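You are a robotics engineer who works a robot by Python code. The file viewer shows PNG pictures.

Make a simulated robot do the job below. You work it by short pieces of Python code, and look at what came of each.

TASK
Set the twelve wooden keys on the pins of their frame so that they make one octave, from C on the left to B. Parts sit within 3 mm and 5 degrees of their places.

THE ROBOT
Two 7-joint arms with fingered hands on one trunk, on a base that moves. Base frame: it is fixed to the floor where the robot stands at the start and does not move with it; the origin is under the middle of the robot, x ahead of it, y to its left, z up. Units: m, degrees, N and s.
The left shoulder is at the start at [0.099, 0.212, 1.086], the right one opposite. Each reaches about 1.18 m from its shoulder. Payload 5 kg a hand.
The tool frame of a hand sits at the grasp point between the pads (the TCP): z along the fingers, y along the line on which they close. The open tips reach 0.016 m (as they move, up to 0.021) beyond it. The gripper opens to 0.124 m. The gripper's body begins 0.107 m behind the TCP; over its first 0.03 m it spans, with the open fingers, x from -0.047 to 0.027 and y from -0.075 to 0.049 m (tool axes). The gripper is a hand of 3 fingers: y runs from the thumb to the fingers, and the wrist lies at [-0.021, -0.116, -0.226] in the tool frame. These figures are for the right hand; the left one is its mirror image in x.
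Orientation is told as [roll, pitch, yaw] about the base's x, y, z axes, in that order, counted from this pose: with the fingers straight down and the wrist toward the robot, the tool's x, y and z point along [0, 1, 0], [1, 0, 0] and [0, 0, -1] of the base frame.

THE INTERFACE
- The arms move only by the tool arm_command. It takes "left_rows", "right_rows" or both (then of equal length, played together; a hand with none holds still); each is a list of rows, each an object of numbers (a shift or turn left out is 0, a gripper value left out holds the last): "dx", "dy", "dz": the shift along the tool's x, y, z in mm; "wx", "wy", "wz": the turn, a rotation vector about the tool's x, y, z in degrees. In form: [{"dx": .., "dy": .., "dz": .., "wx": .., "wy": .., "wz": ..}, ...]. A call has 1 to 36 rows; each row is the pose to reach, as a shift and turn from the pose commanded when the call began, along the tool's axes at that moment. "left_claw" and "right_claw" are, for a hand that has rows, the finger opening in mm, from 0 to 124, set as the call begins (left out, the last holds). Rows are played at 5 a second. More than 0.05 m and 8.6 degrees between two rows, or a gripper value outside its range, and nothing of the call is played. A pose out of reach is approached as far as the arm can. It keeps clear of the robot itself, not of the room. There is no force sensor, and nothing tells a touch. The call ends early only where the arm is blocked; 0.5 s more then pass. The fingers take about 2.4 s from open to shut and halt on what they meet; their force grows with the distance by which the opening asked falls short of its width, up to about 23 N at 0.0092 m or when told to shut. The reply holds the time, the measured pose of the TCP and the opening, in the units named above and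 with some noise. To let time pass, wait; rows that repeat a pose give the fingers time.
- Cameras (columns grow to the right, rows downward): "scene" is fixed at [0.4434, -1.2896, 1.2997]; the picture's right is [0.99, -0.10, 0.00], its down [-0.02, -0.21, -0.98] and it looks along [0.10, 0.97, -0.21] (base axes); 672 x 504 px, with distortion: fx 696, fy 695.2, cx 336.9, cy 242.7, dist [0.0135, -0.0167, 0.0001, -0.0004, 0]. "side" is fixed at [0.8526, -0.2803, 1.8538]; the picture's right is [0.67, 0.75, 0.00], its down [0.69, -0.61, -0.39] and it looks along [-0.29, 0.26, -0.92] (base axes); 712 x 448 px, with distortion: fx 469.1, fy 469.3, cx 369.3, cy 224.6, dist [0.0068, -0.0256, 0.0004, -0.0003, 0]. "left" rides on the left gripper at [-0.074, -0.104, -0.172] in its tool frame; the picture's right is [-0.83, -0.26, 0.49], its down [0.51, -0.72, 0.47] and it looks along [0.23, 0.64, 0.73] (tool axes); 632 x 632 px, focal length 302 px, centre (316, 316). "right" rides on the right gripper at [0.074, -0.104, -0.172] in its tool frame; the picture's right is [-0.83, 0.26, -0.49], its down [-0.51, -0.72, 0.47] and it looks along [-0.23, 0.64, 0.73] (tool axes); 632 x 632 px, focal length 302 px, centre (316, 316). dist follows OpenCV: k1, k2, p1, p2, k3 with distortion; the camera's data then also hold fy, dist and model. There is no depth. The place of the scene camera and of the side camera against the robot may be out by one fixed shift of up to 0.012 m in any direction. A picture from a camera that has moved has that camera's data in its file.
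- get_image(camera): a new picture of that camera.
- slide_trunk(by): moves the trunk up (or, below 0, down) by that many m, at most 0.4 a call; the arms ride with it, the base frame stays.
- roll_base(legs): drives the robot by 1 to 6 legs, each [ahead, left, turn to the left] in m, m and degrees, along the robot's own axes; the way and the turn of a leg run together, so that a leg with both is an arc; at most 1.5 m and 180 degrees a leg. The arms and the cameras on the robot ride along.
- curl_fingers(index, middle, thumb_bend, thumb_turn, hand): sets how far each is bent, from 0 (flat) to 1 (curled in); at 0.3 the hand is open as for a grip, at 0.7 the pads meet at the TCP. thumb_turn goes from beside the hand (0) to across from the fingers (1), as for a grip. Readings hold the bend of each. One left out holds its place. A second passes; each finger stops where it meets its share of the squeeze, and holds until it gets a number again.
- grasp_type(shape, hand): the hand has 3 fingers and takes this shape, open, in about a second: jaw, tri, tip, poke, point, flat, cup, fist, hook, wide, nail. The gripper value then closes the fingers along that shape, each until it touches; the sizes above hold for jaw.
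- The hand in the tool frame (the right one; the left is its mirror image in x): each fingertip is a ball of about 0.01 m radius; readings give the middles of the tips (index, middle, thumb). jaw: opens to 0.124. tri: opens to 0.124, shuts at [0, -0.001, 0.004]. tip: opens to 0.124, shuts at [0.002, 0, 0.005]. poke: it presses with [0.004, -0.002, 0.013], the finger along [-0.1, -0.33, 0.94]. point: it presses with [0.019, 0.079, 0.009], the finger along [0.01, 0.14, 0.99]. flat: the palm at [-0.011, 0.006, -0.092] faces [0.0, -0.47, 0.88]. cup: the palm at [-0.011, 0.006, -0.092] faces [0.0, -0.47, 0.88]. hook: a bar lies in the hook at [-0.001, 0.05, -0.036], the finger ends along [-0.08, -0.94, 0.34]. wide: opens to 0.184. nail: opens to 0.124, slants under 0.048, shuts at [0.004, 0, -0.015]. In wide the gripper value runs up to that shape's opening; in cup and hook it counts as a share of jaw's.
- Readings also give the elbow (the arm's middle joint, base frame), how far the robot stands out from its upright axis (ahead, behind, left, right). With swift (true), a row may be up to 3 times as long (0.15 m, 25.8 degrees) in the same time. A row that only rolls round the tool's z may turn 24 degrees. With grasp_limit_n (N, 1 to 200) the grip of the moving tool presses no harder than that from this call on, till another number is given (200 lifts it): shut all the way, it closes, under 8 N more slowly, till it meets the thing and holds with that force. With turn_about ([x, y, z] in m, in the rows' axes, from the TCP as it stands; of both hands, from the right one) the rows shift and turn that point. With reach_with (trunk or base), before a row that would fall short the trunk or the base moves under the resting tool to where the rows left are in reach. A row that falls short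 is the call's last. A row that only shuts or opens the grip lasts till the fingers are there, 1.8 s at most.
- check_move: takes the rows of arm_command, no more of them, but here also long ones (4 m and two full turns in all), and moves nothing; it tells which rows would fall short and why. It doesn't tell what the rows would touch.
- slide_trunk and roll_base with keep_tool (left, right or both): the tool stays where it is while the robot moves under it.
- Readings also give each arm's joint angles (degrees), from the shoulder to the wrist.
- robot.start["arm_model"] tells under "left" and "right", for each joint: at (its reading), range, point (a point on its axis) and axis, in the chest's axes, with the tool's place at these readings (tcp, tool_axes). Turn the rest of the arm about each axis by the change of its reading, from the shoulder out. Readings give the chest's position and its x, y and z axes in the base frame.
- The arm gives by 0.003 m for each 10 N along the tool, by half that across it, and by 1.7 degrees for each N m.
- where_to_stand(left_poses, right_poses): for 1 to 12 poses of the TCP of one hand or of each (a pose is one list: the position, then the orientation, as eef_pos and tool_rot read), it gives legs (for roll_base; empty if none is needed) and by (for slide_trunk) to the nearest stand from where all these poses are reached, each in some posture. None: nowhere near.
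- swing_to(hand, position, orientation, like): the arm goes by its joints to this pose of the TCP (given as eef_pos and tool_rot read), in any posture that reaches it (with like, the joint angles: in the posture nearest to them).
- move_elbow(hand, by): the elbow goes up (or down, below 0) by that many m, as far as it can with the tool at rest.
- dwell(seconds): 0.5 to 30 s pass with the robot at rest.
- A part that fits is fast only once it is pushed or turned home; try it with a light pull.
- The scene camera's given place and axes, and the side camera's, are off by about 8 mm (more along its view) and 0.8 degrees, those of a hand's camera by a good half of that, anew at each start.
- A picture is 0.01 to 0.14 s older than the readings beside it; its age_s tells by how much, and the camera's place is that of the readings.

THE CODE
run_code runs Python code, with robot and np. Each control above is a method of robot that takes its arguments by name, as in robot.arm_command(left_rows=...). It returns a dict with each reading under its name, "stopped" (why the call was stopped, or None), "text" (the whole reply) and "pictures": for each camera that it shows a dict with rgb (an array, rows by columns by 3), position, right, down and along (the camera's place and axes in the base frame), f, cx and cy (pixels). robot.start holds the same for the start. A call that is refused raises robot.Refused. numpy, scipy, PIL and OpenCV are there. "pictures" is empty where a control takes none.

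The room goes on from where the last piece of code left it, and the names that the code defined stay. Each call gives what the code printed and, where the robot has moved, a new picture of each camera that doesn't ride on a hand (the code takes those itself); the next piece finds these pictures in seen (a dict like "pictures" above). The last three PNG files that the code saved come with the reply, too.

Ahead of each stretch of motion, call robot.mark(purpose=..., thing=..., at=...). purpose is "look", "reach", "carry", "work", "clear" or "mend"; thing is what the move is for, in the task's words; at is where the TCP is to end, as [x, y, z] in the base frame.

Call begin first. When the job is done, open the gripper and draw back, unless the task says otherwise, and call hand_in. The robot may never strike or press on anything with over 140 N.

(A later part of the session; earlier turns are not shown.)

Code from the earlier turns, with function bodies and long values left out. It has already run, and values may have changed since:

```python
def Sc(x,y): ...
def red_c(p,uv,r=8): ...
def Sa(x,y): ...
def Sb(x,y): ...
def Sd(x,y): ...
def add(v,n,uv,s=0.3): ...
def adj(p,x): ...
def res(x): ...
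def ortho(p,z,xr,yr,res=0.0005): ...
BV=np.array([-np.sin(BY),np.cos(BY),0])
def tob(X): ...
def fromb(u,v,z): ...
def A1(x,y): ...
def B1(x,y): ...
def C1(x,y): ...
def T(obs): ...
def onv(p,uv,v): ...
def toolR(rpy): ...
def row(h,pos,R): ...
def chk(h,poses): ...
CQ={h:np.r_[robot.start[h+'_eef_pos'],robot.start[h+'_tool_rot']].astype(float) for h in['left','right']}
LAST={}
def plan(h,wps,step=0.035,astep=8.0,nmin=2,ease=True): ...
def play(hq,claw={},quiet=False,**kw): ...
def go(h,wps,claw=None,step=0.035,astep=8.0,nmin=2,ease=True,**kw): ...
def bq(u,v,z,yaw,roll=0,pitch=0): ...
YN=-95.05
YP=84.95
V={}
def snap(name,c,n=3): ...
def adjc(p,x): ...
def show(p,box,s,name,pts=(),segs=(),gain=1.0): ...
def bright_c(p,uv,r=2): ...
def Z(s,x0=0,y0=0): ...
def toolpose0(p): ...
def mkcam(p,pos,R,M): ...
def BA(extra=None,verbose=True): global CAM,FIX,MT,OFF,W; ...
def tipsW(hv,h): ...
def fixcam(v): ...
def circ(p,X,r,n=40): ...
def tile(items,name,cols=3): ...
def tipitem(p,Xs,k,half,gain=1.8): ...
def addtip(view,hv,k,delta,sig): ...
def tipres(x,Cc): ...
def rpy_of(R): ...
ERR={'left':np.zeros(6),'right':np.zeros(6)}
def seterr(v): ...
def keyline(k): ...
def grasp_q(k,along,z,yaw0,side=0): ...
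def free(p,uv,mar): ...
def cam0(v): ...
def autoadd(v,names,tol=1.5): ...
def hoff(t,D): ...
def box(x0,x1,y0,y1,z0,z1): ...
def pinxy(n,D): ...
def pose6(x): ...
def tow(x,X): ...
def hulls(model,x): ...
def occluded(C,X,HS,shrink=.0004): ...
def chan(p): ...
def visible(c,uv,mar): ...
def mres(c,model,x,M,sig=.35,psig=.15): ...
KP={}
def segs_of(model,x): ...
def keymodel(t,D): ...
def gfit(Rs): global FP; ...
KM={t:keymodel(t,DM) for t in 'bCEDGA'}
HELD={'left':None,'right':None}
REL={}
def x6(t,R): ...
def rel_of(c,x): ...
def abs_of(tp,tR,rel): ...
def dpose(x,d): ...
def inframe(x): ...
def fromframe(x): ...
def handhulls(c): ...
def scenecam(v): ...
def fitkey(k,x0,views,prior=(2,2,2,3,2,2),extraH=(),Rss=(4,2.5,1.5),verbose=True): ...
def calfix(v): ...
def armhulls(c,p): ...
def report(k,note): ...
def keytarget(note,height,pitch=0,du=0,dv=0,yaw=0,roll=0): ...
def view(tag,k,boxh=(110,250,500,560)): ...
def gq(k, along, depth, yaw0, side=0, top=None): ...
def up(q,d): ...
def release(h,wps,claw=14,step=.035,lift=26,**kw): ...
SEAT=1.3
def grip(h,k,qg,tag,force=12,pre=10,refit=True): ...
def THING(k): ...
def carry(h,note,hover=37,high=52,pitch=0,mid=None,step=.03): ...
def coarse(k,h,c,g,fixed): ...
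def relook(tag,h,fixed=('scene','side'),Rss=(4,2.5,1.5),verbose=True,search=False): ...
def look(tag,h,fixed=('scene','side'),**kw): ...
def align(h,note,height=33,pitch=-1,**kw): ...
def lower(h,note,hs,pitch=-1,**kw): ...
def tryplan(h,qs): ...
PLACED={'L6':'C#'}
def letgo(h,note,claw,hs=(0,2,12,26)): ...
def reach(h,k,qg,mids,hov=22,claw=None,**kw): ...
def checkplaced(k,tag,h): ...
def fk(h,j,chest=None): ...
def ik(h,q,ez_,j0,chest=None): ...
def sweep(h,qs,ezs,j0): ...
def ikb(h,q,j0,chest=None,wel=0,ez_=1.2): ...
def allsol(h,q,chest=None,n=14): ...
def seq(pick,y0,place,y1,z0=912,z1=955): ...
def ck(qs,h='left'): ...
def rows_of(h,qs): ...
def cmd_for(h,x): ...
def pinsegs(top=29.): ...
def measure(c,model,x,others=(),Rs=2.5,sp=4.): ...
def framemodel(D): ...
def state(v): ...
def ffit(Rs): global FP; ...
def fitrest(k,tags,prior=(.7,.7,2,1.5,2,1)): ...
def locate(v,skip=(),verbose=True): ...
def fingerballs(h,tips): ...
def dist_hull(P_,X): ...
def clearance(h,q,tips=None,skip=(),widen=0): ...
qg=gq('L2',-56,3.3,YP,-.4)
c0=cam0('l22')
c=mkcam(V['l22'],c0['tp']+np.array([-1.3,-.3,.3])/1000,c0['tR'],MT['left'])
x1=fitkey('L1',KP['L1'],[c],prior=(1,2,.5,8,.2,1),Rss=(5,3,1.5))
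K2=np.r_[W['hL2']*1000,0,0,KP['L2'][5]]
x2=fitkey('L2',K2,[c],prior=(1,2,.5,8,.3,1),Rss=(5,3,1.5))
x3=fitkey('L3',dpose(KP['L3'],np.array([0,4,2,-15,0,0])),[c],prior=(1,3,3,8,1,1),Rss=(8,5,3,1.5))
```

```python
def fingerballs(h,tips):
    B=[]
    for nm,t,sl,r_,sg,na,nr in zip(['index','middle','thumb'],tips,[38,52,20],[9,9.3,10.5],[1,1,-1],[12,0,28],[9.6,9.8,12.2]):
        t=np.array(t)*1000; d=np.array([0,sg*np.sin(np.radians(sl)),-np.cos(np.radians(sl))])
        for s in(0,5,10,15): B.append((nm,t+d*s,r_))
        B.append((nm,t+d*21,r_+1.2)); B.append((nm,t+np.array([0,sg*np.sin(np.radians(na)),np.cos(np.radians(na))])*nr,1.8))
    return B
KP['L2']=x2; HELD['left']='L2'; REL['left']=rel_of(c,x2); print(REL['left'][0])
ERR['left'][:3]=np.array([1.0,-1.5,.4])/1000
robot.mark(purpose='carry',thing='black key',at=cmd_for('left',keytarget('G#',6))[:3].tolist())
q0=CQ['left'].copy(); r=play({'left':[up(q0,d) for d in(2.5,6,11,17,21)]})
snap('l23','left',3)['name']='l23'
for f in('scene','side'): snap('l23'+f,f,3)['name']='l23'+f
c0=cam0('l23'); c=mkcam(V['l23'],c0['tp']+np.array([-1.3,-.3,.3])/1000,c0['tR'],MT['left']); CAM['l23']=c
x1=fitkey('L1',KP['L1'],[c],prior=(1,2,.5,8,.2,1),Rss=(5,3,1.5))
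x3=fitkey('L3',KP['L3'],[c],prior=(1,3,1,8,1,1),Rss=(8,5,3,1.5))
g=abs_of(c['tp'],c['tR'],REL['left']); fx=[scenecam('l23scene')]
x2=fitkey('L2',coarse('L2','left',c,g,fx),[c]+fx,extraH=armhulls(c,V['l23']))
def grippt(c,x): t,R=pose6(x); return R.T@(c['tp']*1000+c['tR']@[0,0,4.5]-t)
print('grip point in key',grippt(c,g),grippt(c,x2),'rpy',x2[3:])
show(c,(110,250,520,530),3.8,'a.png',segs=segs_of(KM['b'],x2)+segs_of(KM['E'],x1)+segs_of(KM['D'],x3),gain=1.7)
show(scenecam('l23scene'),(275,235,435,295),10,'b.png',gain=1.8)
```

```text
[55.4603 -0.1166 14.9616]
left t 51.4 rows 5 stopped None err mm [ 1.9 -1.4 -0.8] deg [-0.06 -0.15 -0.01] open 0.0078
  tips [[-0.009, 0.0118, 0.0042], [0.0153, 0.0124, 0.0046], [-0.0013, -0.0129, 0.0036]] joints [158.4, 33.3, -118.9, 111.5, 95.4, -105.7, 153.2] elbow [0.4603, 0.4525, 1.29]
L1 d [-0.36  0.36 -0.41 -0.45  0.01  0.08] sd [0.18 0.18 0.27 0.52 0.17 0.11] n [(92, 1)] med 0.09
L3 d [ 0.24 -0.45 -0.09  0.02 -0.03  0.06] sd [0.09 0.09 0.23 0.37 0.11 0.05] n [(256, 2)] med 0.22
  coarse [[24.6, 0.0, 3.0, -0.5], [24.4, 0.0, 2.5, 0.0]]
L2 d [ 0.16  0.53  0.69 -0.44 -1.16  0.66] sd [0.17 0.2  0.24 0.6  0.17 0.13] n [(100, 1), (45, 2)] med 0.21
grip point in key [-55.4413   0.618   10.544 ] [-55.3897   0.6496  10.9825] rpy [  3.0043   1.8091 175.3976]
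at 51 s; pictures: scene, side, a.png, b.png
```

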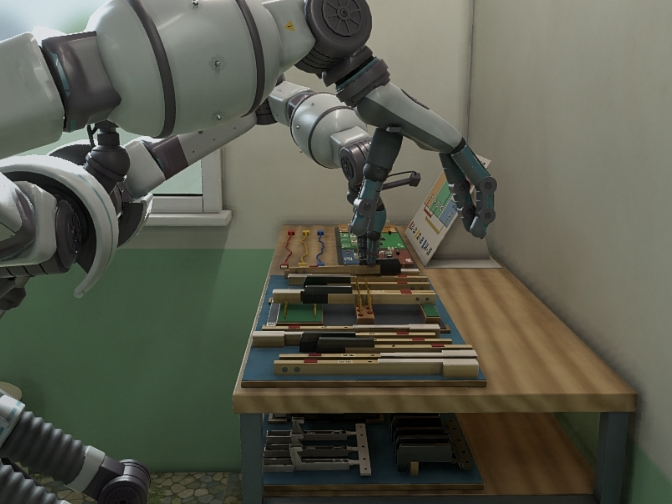

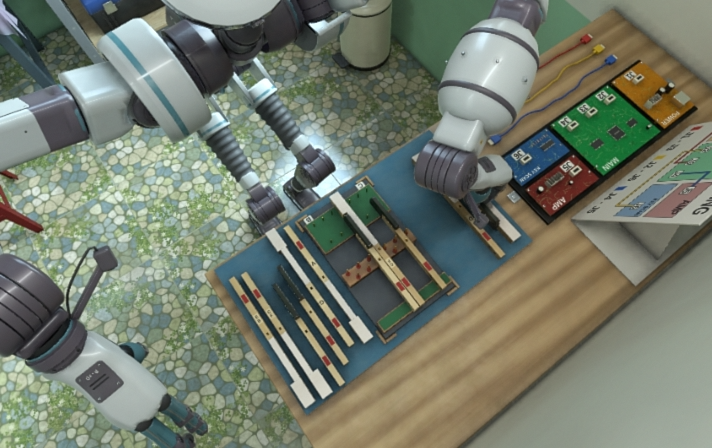

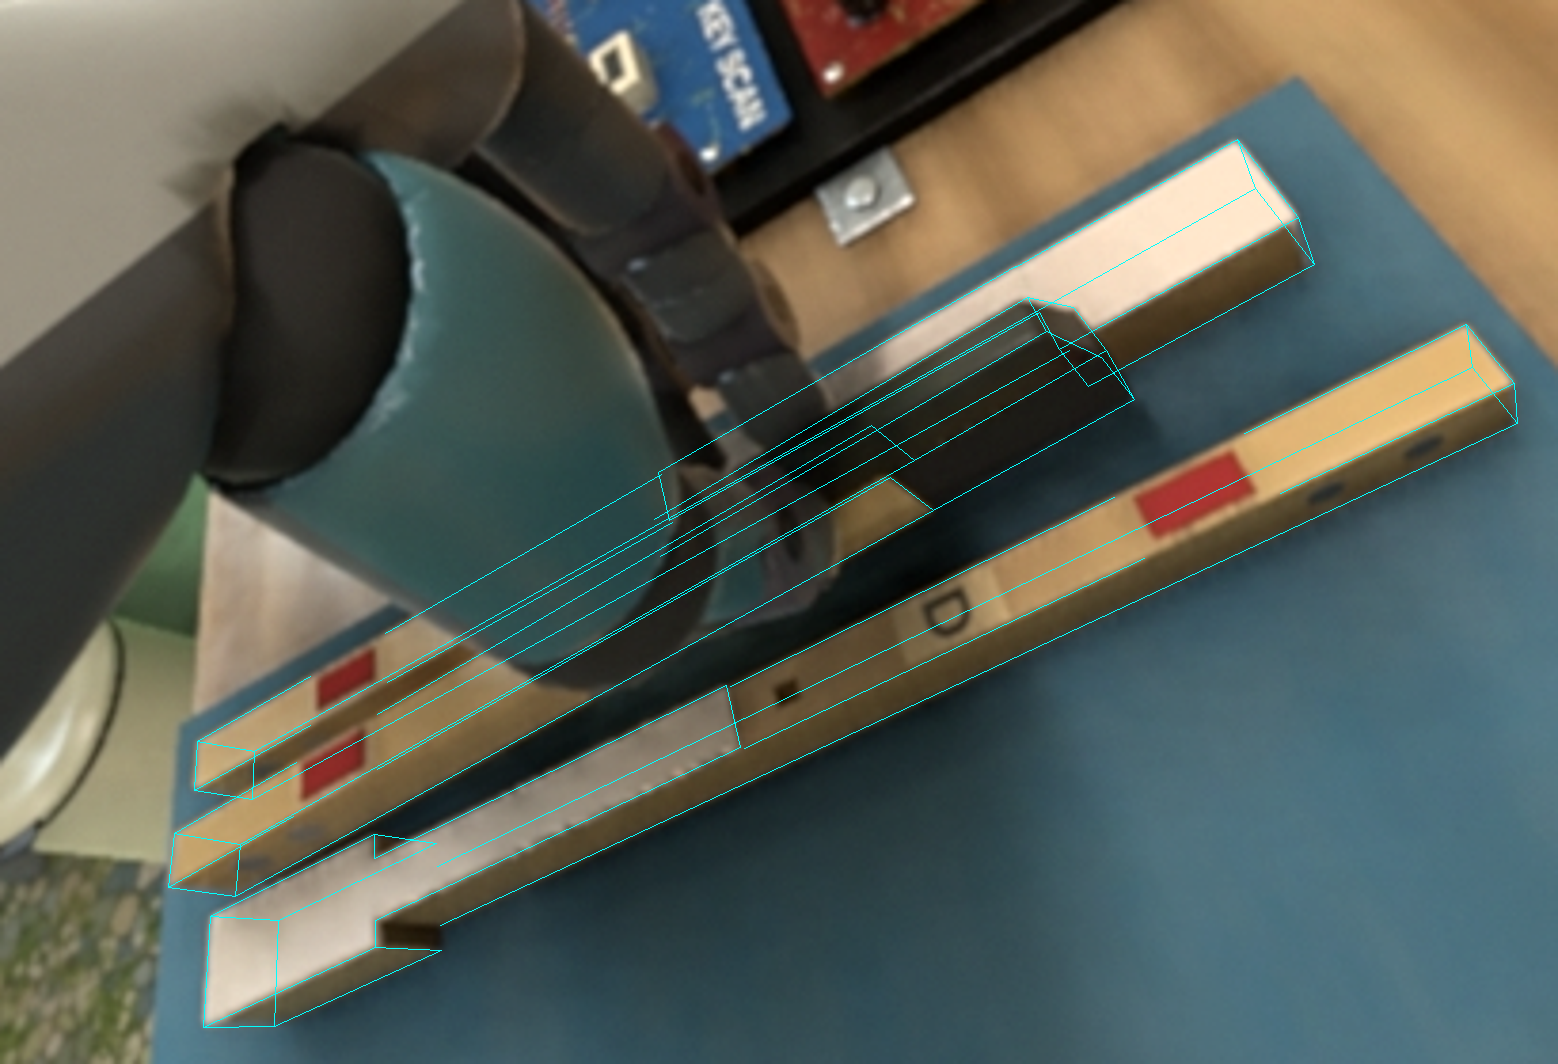

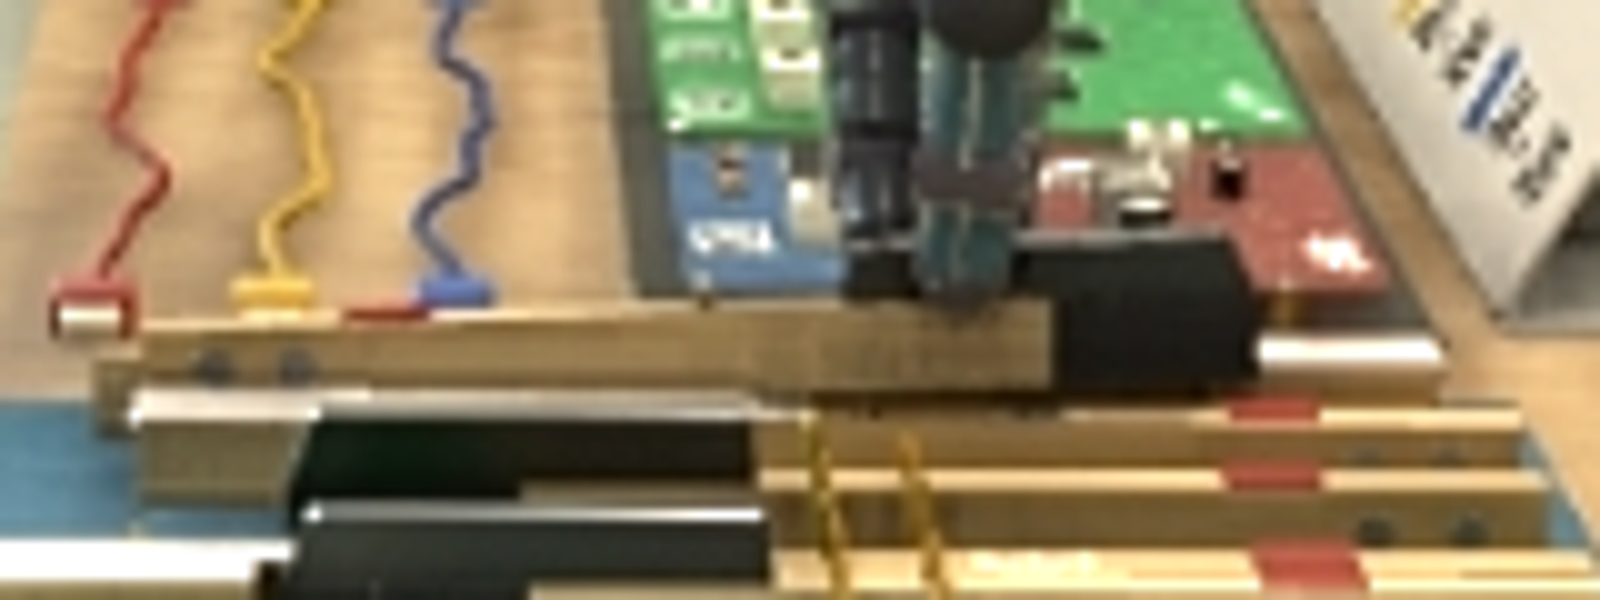

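```python
KP['L2']=x2; REL['left']=rel_of(c,x2)
q0=CQ['left'].copy(); qe=cmd_for('left',keytarget('G#',42,-1.5)); print(qe,tob(qe[:3]))
zt=qe[2]*1000+12
qs=plan('left',[bq(36,232,970,78),bq(5,180,985,0),bq(-25,130,zt,-70),np.r_[fromb(-37,-15,zt),qe[3:]],qe],step=.03)
r=play({'left':qs},quiet=True)
look('l24','left',search=True); report('L2','G#'); print(grippt(CAM['l24'],KP['L2'])); view('l24','L2')
```

```text
[  0.5804  -0.0839   0.9933   3.2328  -3.2568 -95.0701] [[-40.5266 -34.1323 993.3026]]
left t 57.3 rows 27 stopped None err mm [1.6 0.2 0.7] deg [-0.03 -0.14  0.37] open 0.0076
  coarse [[38.1, 0.0, 3.5, 0.0], [37.5, 0.0, 3.0, 0.0]]
l24 shift [ 0.41  0.08  0.22 -0.05  0.03  0.08] n 392 nF 157 med 0.2 ERR [2.47 0.42 1.13] [-0.04 -0.16  0.37]
L2 d [ 0.07 -0.06 -0.04  0.27 -0.02  0.02] sd [0.12 0.1  0.14 0.5  0.1  0.08] n [(118, 1), (70, 1), (34, 2)] med 0.25
  moved in hand [-0.81  0.11 -3.24  1.43  2.76  0.24]  hand-only [ 18.01 -32.69  57.58   1.06   1.34   0.7 ]
  key in frame [ 18.08 -32.74  57.54   1.33   1.32   0.72]
  G#: hole bottom off [-0.33  3.01 39.4 ] front off [-0.3   1.78 41.66] rear off [-0.37  4.55 36.58] rpy [1.33 1.32 0.72]
[-55.2022   1.0512  11.5643]
at 57 s; pictures: scene, side, a.png, b.png
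```

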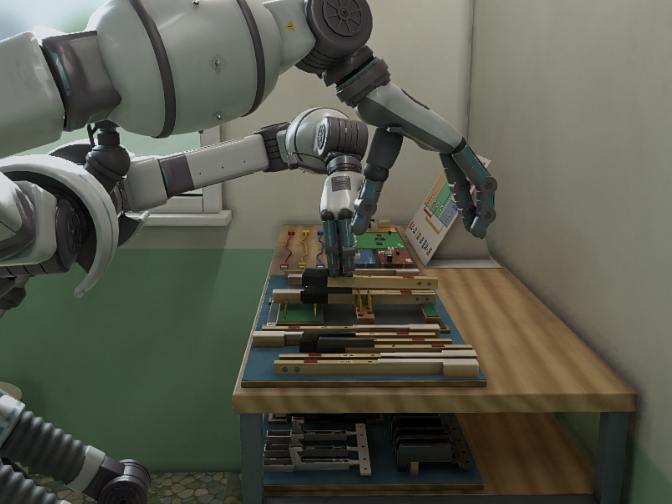

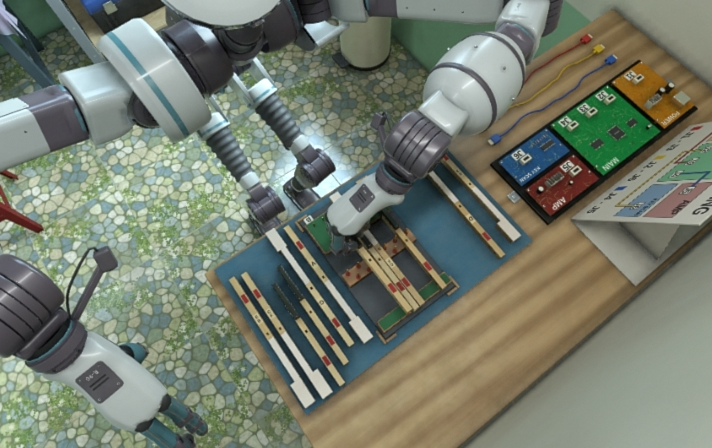

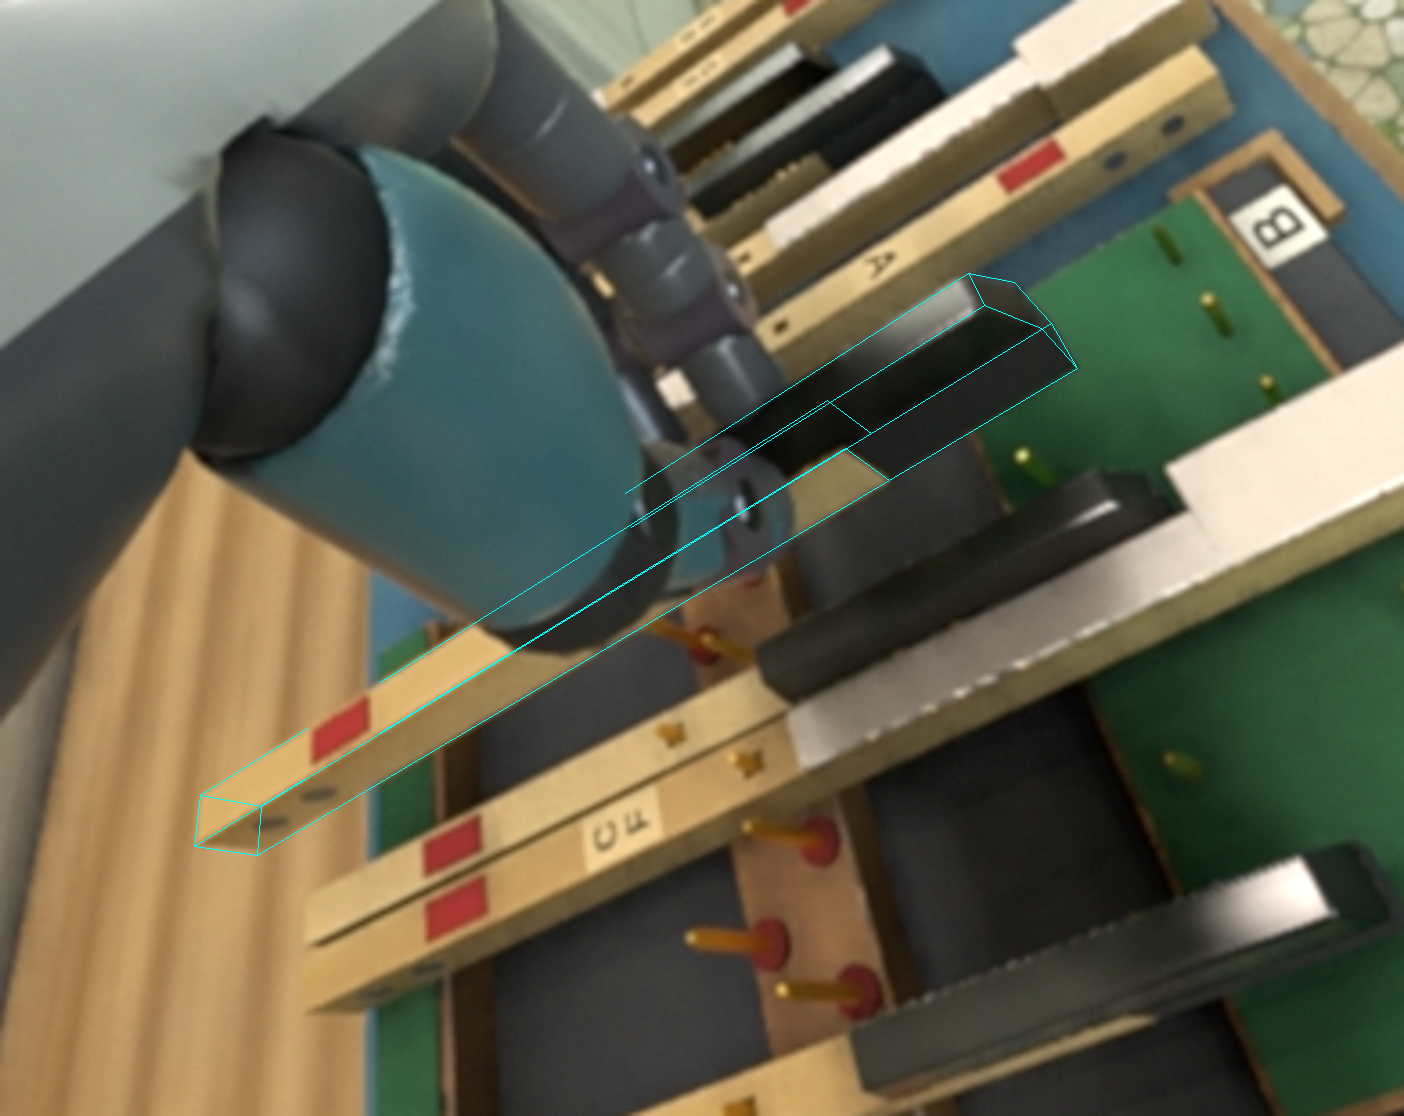

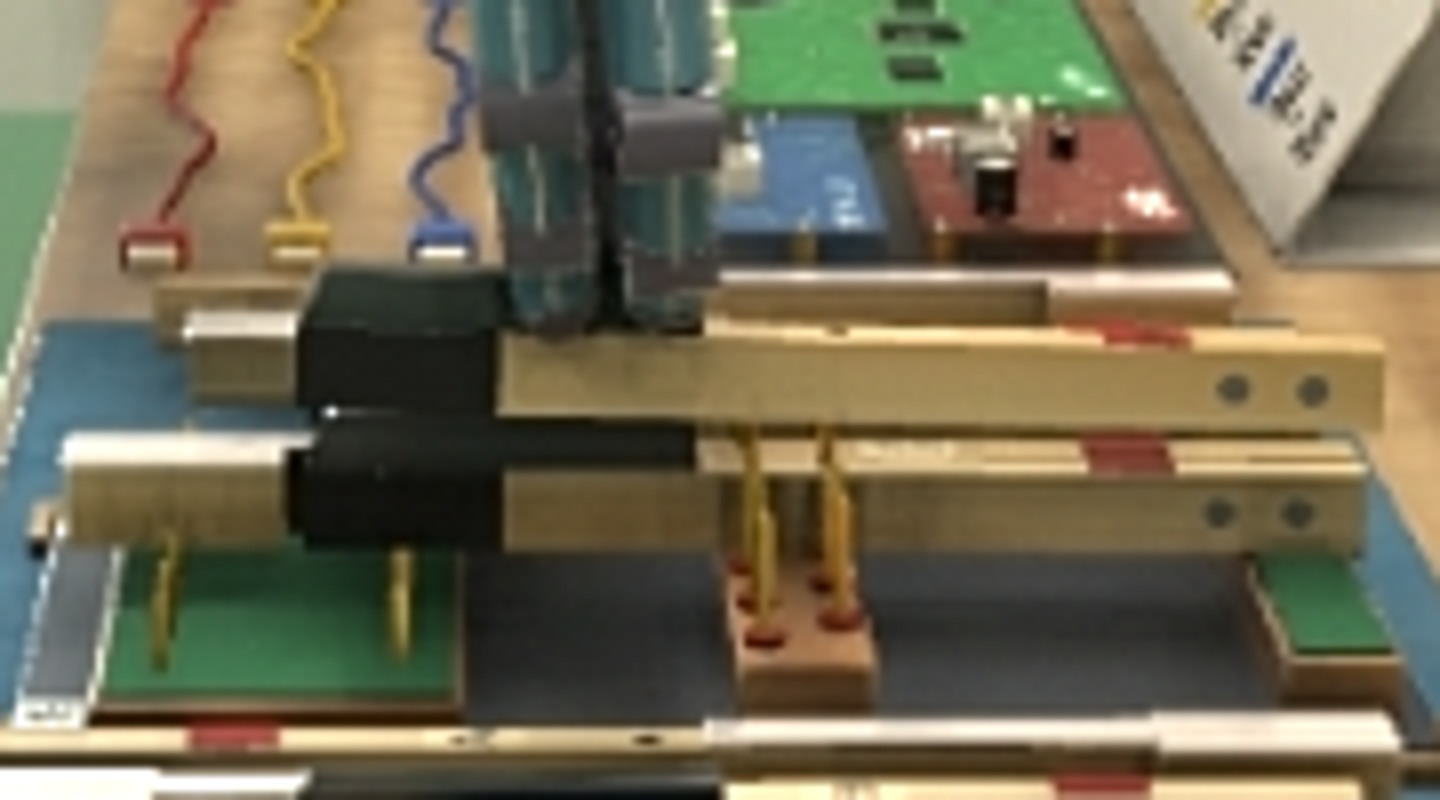

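```python
EM={-1:np.r_[np.array([1.65,-.65,.7])/1000,.07,-.13,.15],1:np.r_[np.array([.95,-.6,.55])/1000,.02,-.08,.15]}
def blend(h='left',w=.25): ERR[h]=ERR[h]*w+EM[1 if CQ[h][5]>0 else -1]*(1-w)
blend()
lower('left','G#',(37,34,32,30,27,23,19),pitch=(-.5,-1.5,-1.5,-1.5,-1.5,-1.5,-1.5),du=.5)
look('l25','left'); report('L2','G#'); print(grippt(CAM['l25'],KP['L2']))
for hh in(9,7,5):
    q=cmd_for('left',keytarget('G#',hh,-2.5,du=.5))+ERR['left']; print(hh,clearance('left',q),clearance('left',q,widen=6))
```

```text
left t 59.1 rows 7 stopped None err mm [ 4.  -0.3 -0.1] deg [0.01 0.08 0.23] open 0.0076
l25 shift [-1.33 -0.34  0.66 -0.14  0.01  0.03] n 416 nF 166 med 0.22 ERR [ 2.31 -0.73  0.03] [ 0.04 -0.11  0.2 ]
L2 d [ 0.18 -0.22 -0.42  0.33 -0.22  0.14] sd [0.12 0.11 0.13 0.48 0.1  0.08] n [(117, 1), (74, 0), (37, 1)] med 0.22
  moved in hand [-0.04  0.17 -0.15 -0.35  0.4  -0.07]  hand-only [ 18.27 -35.24  36.63  -0.64  -0.88  -0.22]
  key in frame [ 18.46 -35.47  36.22  -0.32  -1.1   -0.08]
  G#: hole bottom off [ 0.83 -0.24 18.07] front off [ 0.84 -0.1  16.19] rear off [ 0.8  -0.41 20.42] rpy [-0.32 -1.1  -0.08]
[-55.2463   0.7378  11.3342]
9 {('thumb', 'F#'): np.float64(0.0)} {('thumb', 'F#'): np.float64(-2.8)}
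7 {('thumb', 'F#'): np.float64(-0.6)} {('thumb', 'F#'): np.float64(-3.5)}
5 {('thumb', 'F#'): np.float64(-1.7)} {('thumb', 'F#'): np.float64(-4.3)}
at 59 s; pictures: scene, side
```

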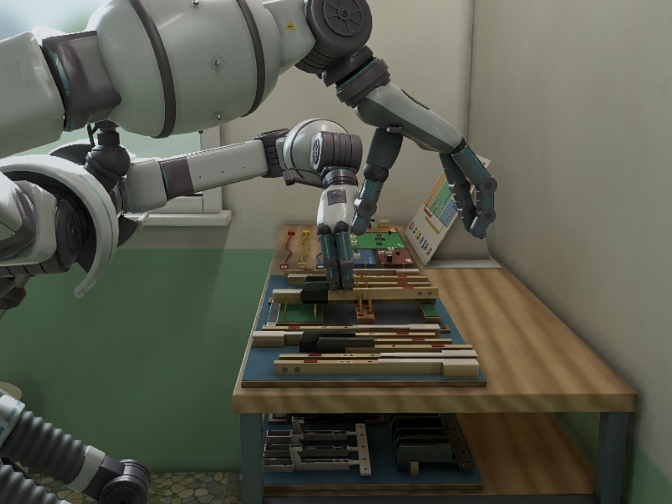

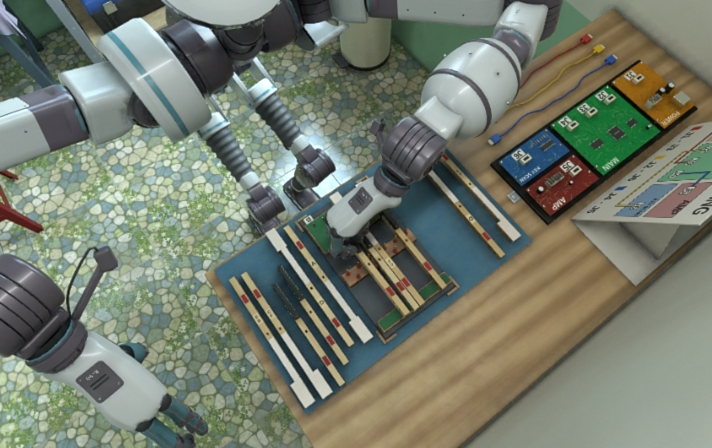

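```python
blend(w=.5)
lower('left','G#',(15,12,10,8.5),pitch=(-1.8,-2.5,-2.9,-3.1),du=.6)
look('l26','left'); report('L2','G#'); print(grippt(CAM['l26'],KP['L2']))
```

```text
left t 60.3 rows 4 stopped None err mm [ 0.5 -0.3  1.4] deg [0.12 0.12 0.07] open 0.0074
l26 shift [ 0.63  0.15  0.42 -0.07  0.37  0.03] n 425 nF 174 med 0.22 ERR [ 2.   -0.43  1.54] [-0.22  0.02  0.09]
L2 d [ 0.27 -0.39 -0.73  0.62 -0.42  0.23] sd [0.15 0.13 0.17 0.61 0.13 0.09] n [(98, 1), (63, 1), (32, 1)] med 0.26
  moved in hand [ 0.08  0.2  -0.87 -0.19  0.94 -0.17]  hand-only [ 17.36 -34.55  27.38  -0.65  -1.46  -0.52]
  key in frame [ 17.65 -34.95  26.66  -0.04  -1.88  -0.29]
  G#: hole bottom off [0.27 0.37 8.52] front off [0.32 0.86 5.31] rear off [ 0.2  -0.24 12.54] rpy [-0.04 -1.88 -0.29]
[-55.518    0.3383  11.2964]
at 60 s; pictures: scene, side
```

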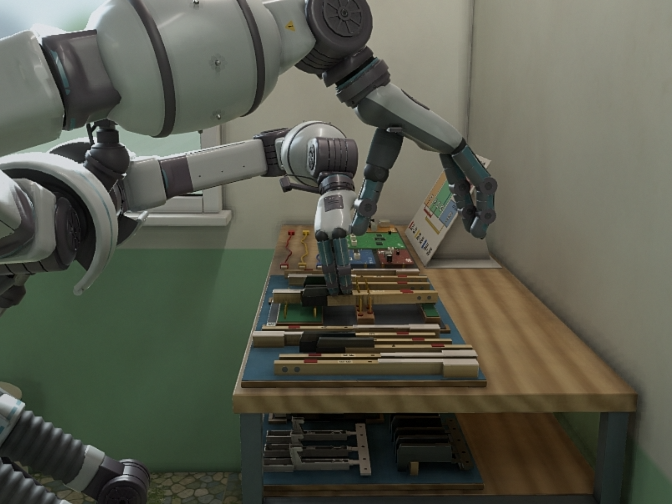

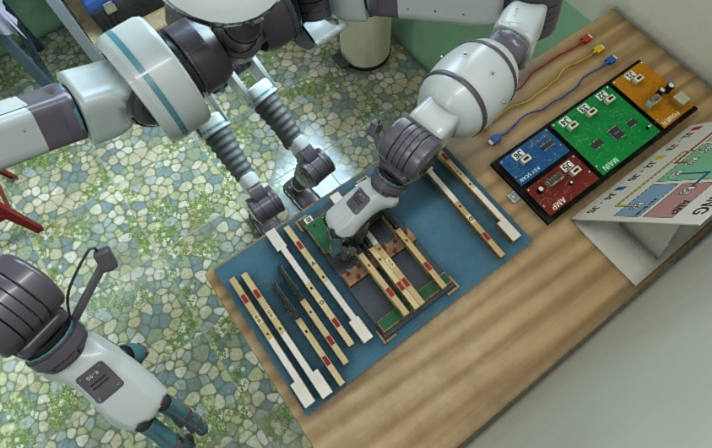

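```python
def letgo(h,note,claw,hs=(0,2,12,26),side=0):
    k=HELD[h]; q0=CQ[h].copy(); HELD[h]=None; sv=np.r_[BV*side/1000,0,0,0]
    robot.mark(purpose='clear',thing=THING(k),at=up(q0,hs[-1])[:3].tolist())
    play({h:[up(q0,d)+sv for d in hs]},{h:claw},quiet=True); KP[k]=keytarget(note,SEAT); PLACED[k]=note
view('l26','L2')
letgo('left','G#',13,hs=(.8,3,11,22),side=-1)
KP['L3']=np.r_[x3[:2],KP['L3'][2],0,0,x3[5]]; blend()
qg=gq('L3',42,4,YN)
r=reach('left','L3',qg,[bq(10,90,980,YN)],claw=21)
c=look('l27','left'); fitrest('L2',['l27']); fitrest('L4',['l27']); fitrest('L5',['l27'])
show(scenecam('l27scene'),(265,235,445,335),8,'b.png',gain=1.6); show(c,(60,100,560,632),2.6,'c.png',segs=segs_of(KM['D'],KP['L3']),gain=1.5)
```

```text
left t 61.5 rows 4 stopped None err mm [ 1.  -0.1 -1.9] deg [0.22 0.12 0.07] open 0.0145
left t 64.0 rows 10 stopped None err mm [ 2.8 -1.2  1.6] deg [ 0.1  -0.29 -0.05] open 0.0212
  tips [[-0.0083, 0.0202, 0.005], [0.0155, 0.0201, 0.0047], [0.0009, -0.0227, 0.0038]] joints [128.3, 52.6, -85.1, 100.8, 120.6, -71.5, -50.6] elbow [0.4172, 0.5696, 1.1067]
l27 shift [-2.15  0.6   0.6  -0.01  0.03 -0.03] n 735 nF 48 med 0.24 ERR [ 0.31 -0.8   1.41] [ 0.09 -0.29 -0.14]
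L2 d [-0.24 -0.61  0.49  0.17  0.17 -0.29] sd [0.25 0.14 0.11 0.73 0.11 0.13] n [(71, 0), (93, 0), (66, 1)] med 0.3
  G#: hole bottom off [-0.29 -0.55  1.79] front off [-0.29 -0.06  2.08] rear off [-0.29 -1.16  1.43] rpy [ 0.17  0.17 -0.29]
L4 d [ 0.06 -0.53  0.88 -0.33  0.31  0.04] sd [0.28 0.18 0.15 0.94 0.13 0.18] n [(50, 0), (43, 1), (53, 1)] med 0.25
  F#: hole bottom off [ 0.72 -1.45  2.13] front off [ 0.73 -0.06  2.69] rear off [ 0.71 -3.19  1.44] rpy [-1.58  0.33 -0.82]
L5 d [-0.18  0.07  0.16 -1.92 -0.11 -0.14] sd [0.22 0.11 0.1  0.7  0.05 0.07] n [(104, 0), (35, 0), (40, 1)] med 0.19
  F: hole bottom off [ 0.86 -0.24  1.8 ] front off [0.83 0.68 1.61] rear off [ 0.85 -1.21  1.98] rpy [ 0.22 -0.07 -0.4 ]
at 64 s; pictures: scene, side, a.png, b.png, c.png
```

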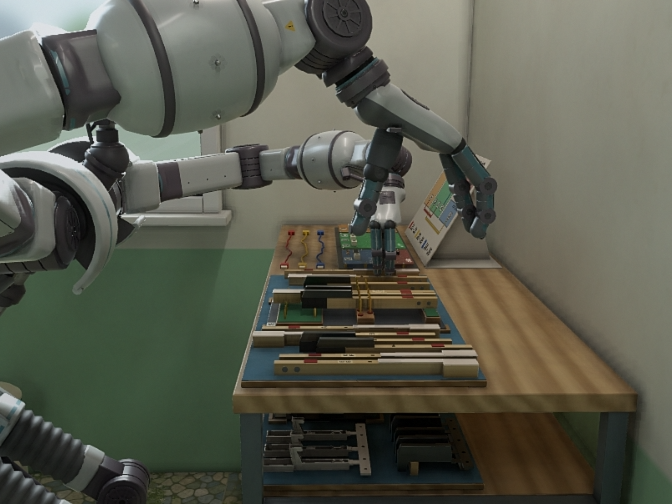

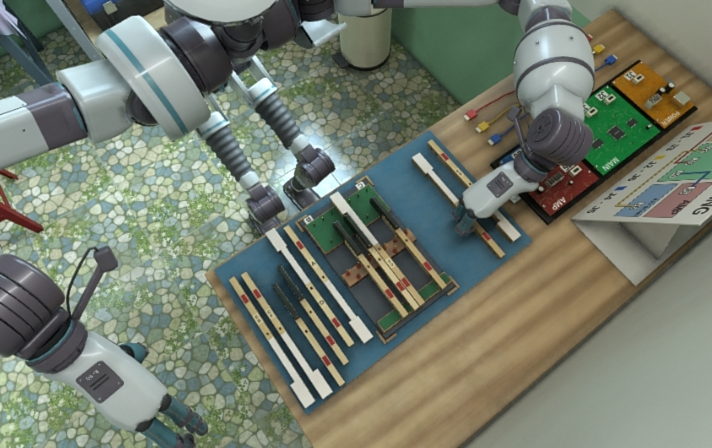

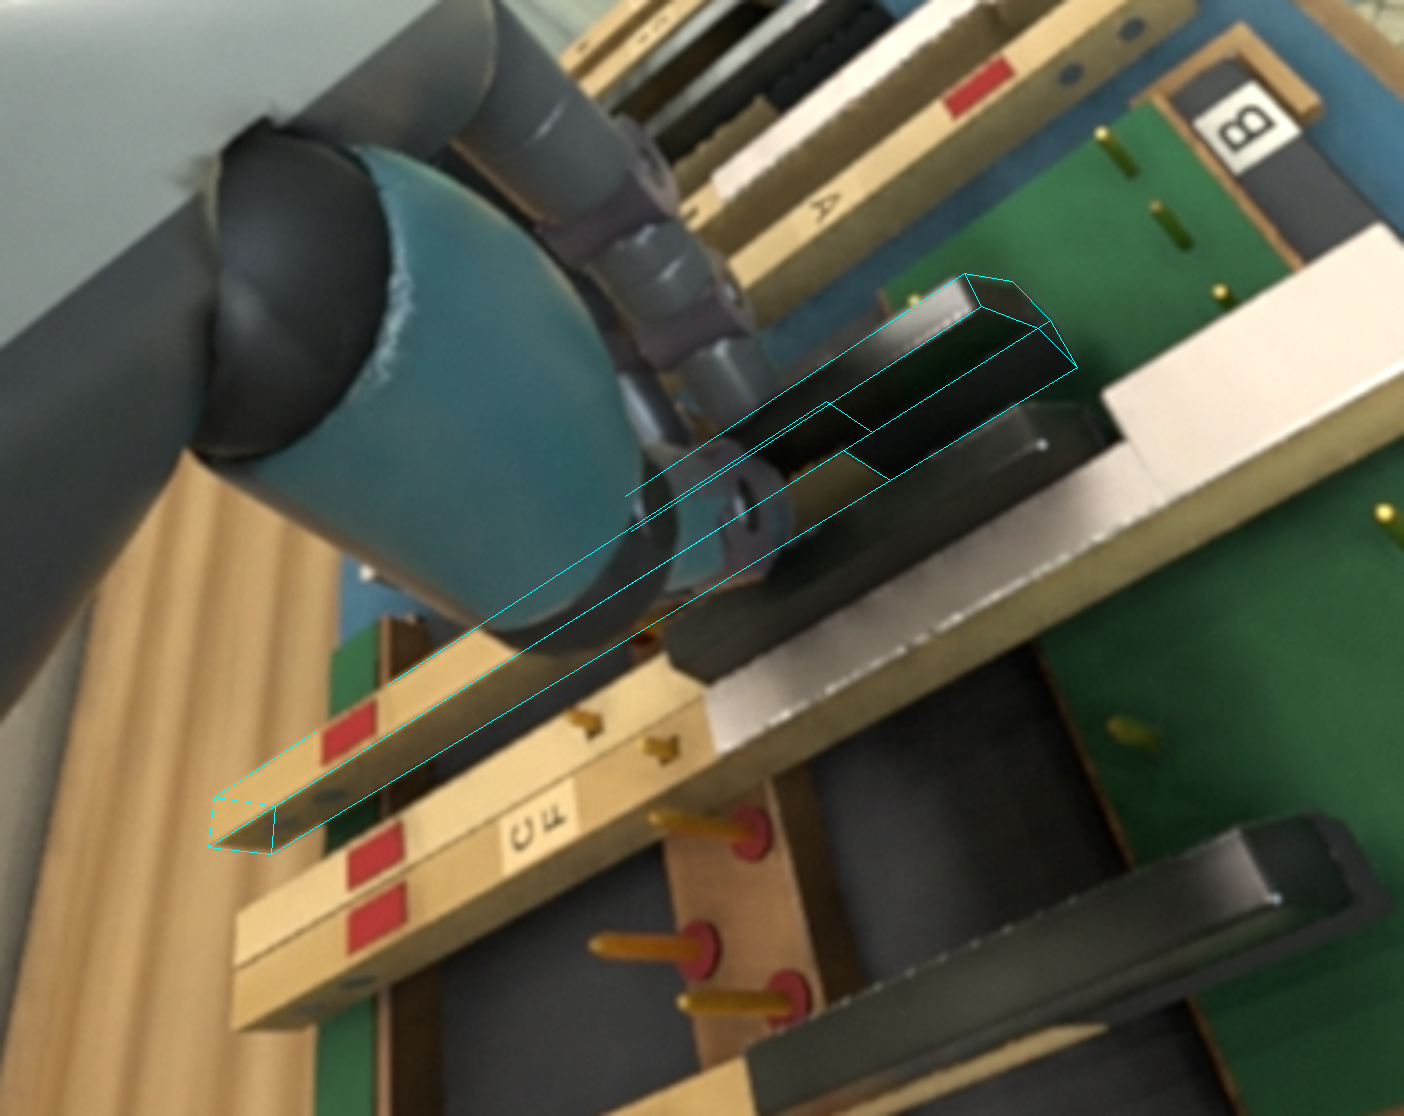

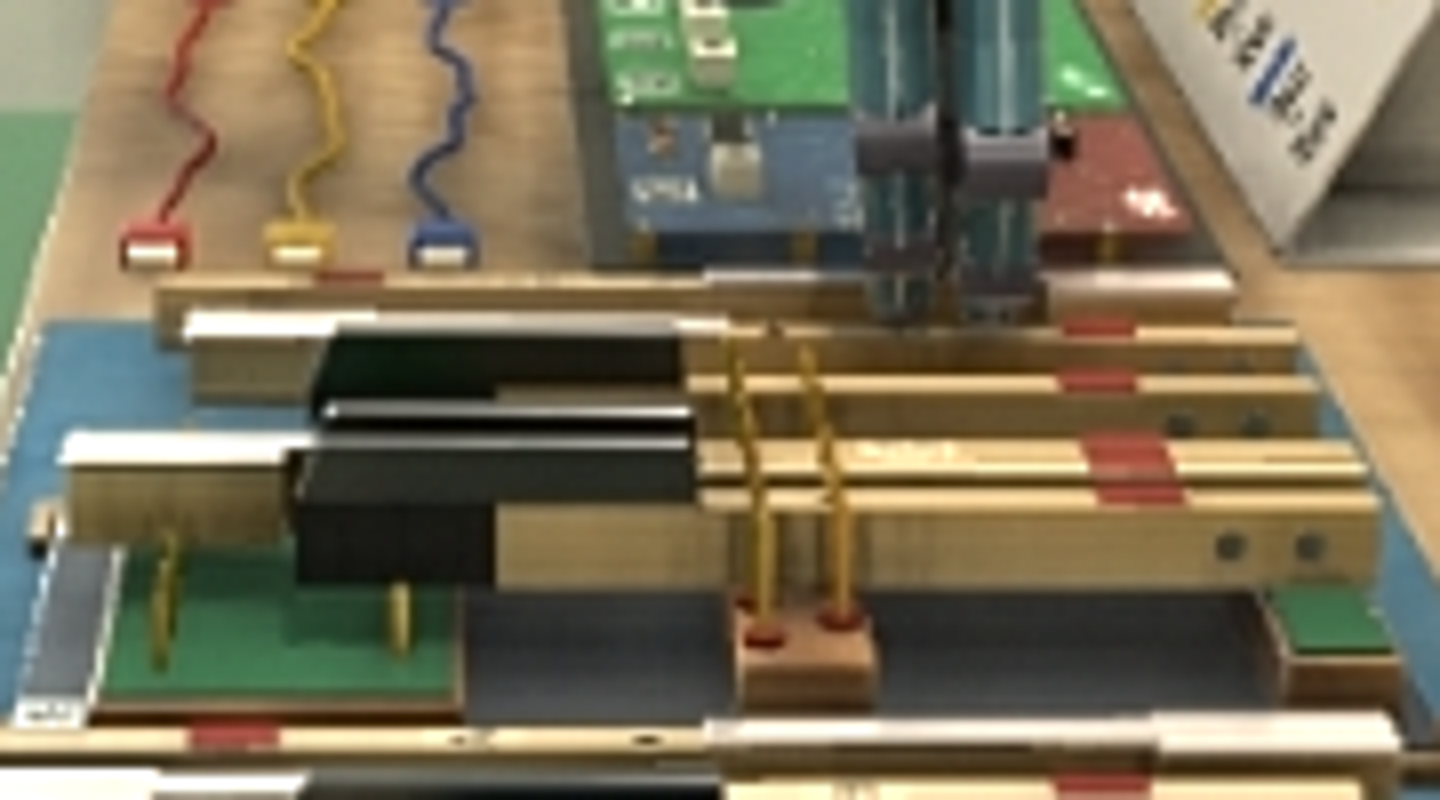

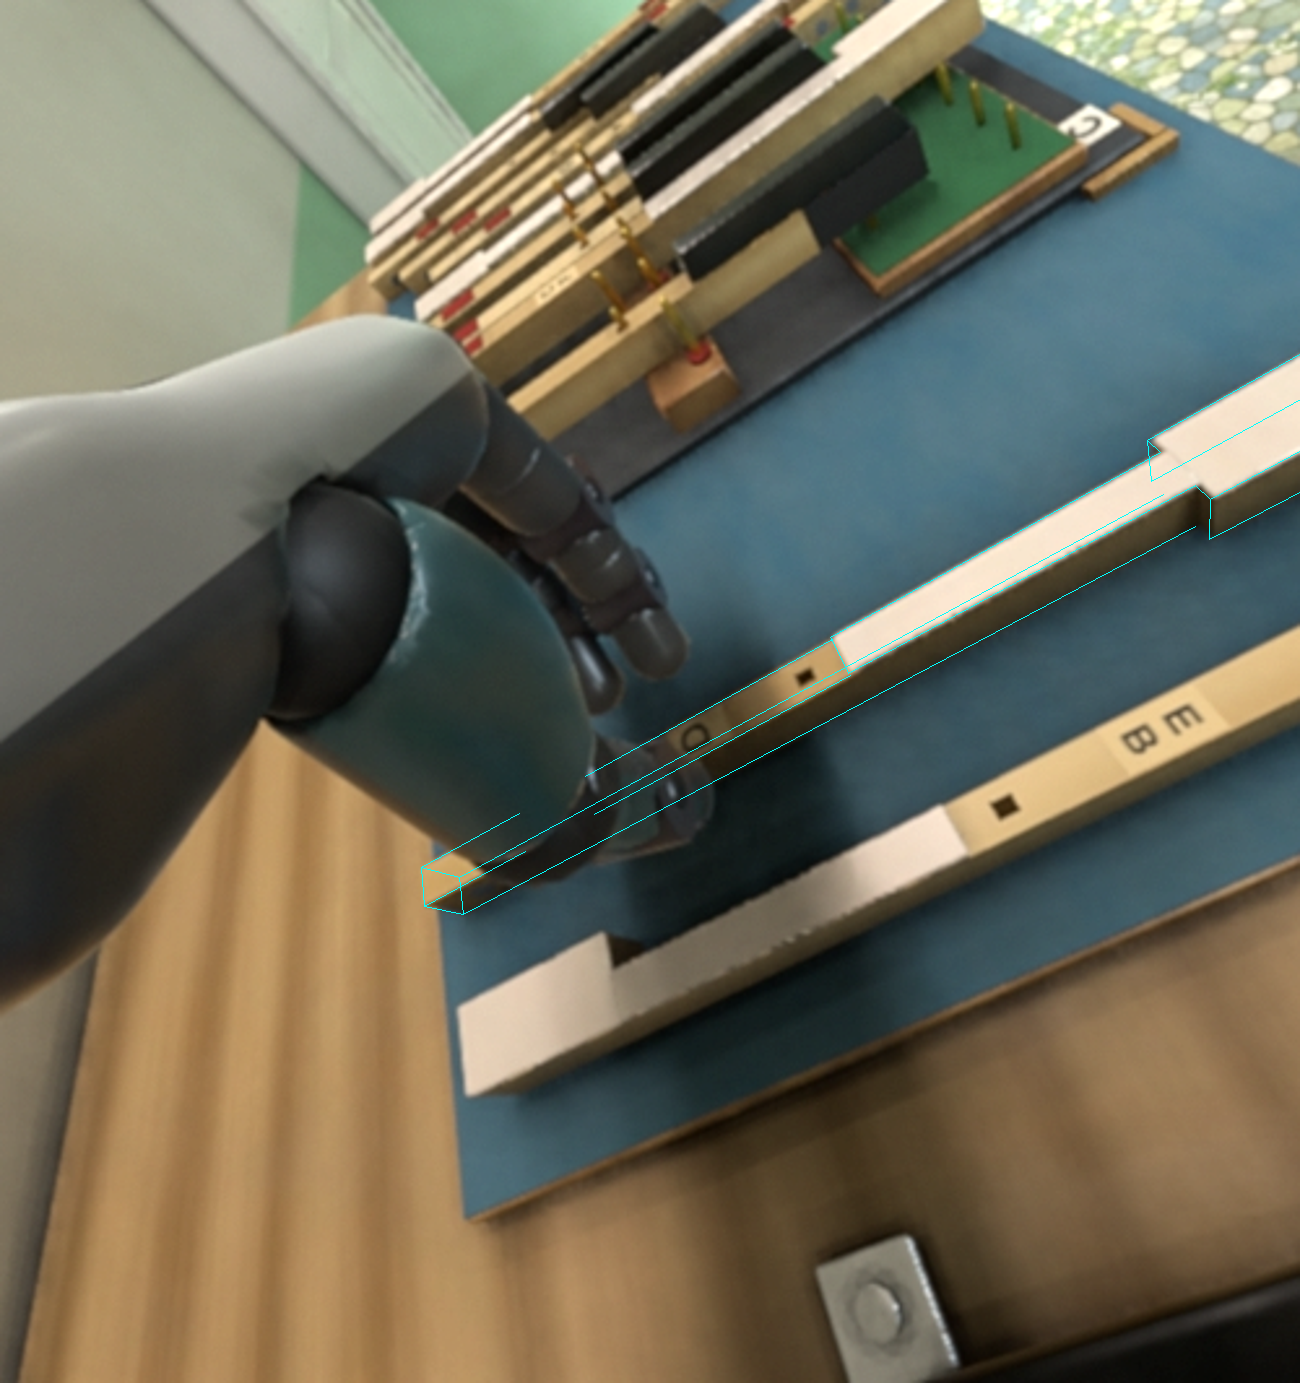

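```python
qg=gq('L3',44,3.6,YN)
c=grip('left','L3',qg,'l28',force=15); print(grippt(c,KP['L3']))
assert 0.004<LAST['left_gripper_width']<0.0135 and grippt(c,KP['L3'])[2]<-2
blend(w=0)
r=carry('left','D',hover=47,high=60,pitch=-.5)
look('l29','left',search=True); report('L3','D'); print(grippt(CAM['l29'],KP['L3'])); view('l29','L3',(140,200,632,560))
```

```text
left t 64.8 rows 2 stopped None err mm [ 0.7 -0.9 -0.4] deg [-0.01  0.21  0.28] open 0.0212
left t 66.2 rows 1 stopped None err mm [-0.5 -1.5 -0.2] deg [0.09 0.11 0.28] open 0.0068
  tips [[-0.0079, 0.0124, 0.0053], [0.016, 0.0132, 0.0049], [0.0003, -0.0157, 0.0045]] joints [126.7, 52.5, -85.4, 100.9, 118.9, -70.4, -50.6] elbow [0.4179, 0.5688, 1.0989]
l28 shift [-0.03  1.24  0.84 -0.09  0.01 -0.12] n 564 nF 43 med 0.29 ERR [-0.32 -1.06  1.52] [0.17 0.04 0.07]
L3 d [-0.49  1.54  0.05 -0.11  0.04 -0.64] sd [0.1  0.08 0.12 0.31 0.07 0.05] n [(264, 1)] med 0.18
  rel [-43.88  -2.02   0.9 ]
[43.9107 -1.3411 -3.5219]
left t 68.9 rows 11 stopped None err mm [ 2.  -0.5  1.4] deg [-0.15 -0.07  0.17] open 0.0068
  coarse [[37.4, 3.0, 0.5, -1.0], [36.9, 0.0, 0.5, -1.0]]
l29 shift [-0.87  0.19 -0.3  -0.03  0.01 -0.01] n 485 nF 103 med 0.22 ERR [ 1.09 -0.51  1.23] [-0.14 -0.16  0.13]
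L3 d [ 0.11  0.11  0.16  0.05  0.04 -0.02] sd [0.09 0.07 0.1  0.22 0.05 0.04] n [(251, 1), (80, 1), (26, 1)] med 0.23
  moved in hand [-0.19  0.16  0.75  2.76  0.   -1.12]  hand-only [-1.03 47.14 66.35  2.67 -0.33 -1.12]
  key in frame [-0.92 47.24 66.52  2.72 -0.28 -1.14]
  D: hole bottom off [-0.81  1.12 48.39] front off [-0.78  3.74 47.74] rear off [-0.84 -1.66 49.09] rpy [ 2.72 -0.28 -1.14]
[44.1139 -0.8296 -4.1641]
at 69 s; pictures: scene, side, a.png, b.png
```

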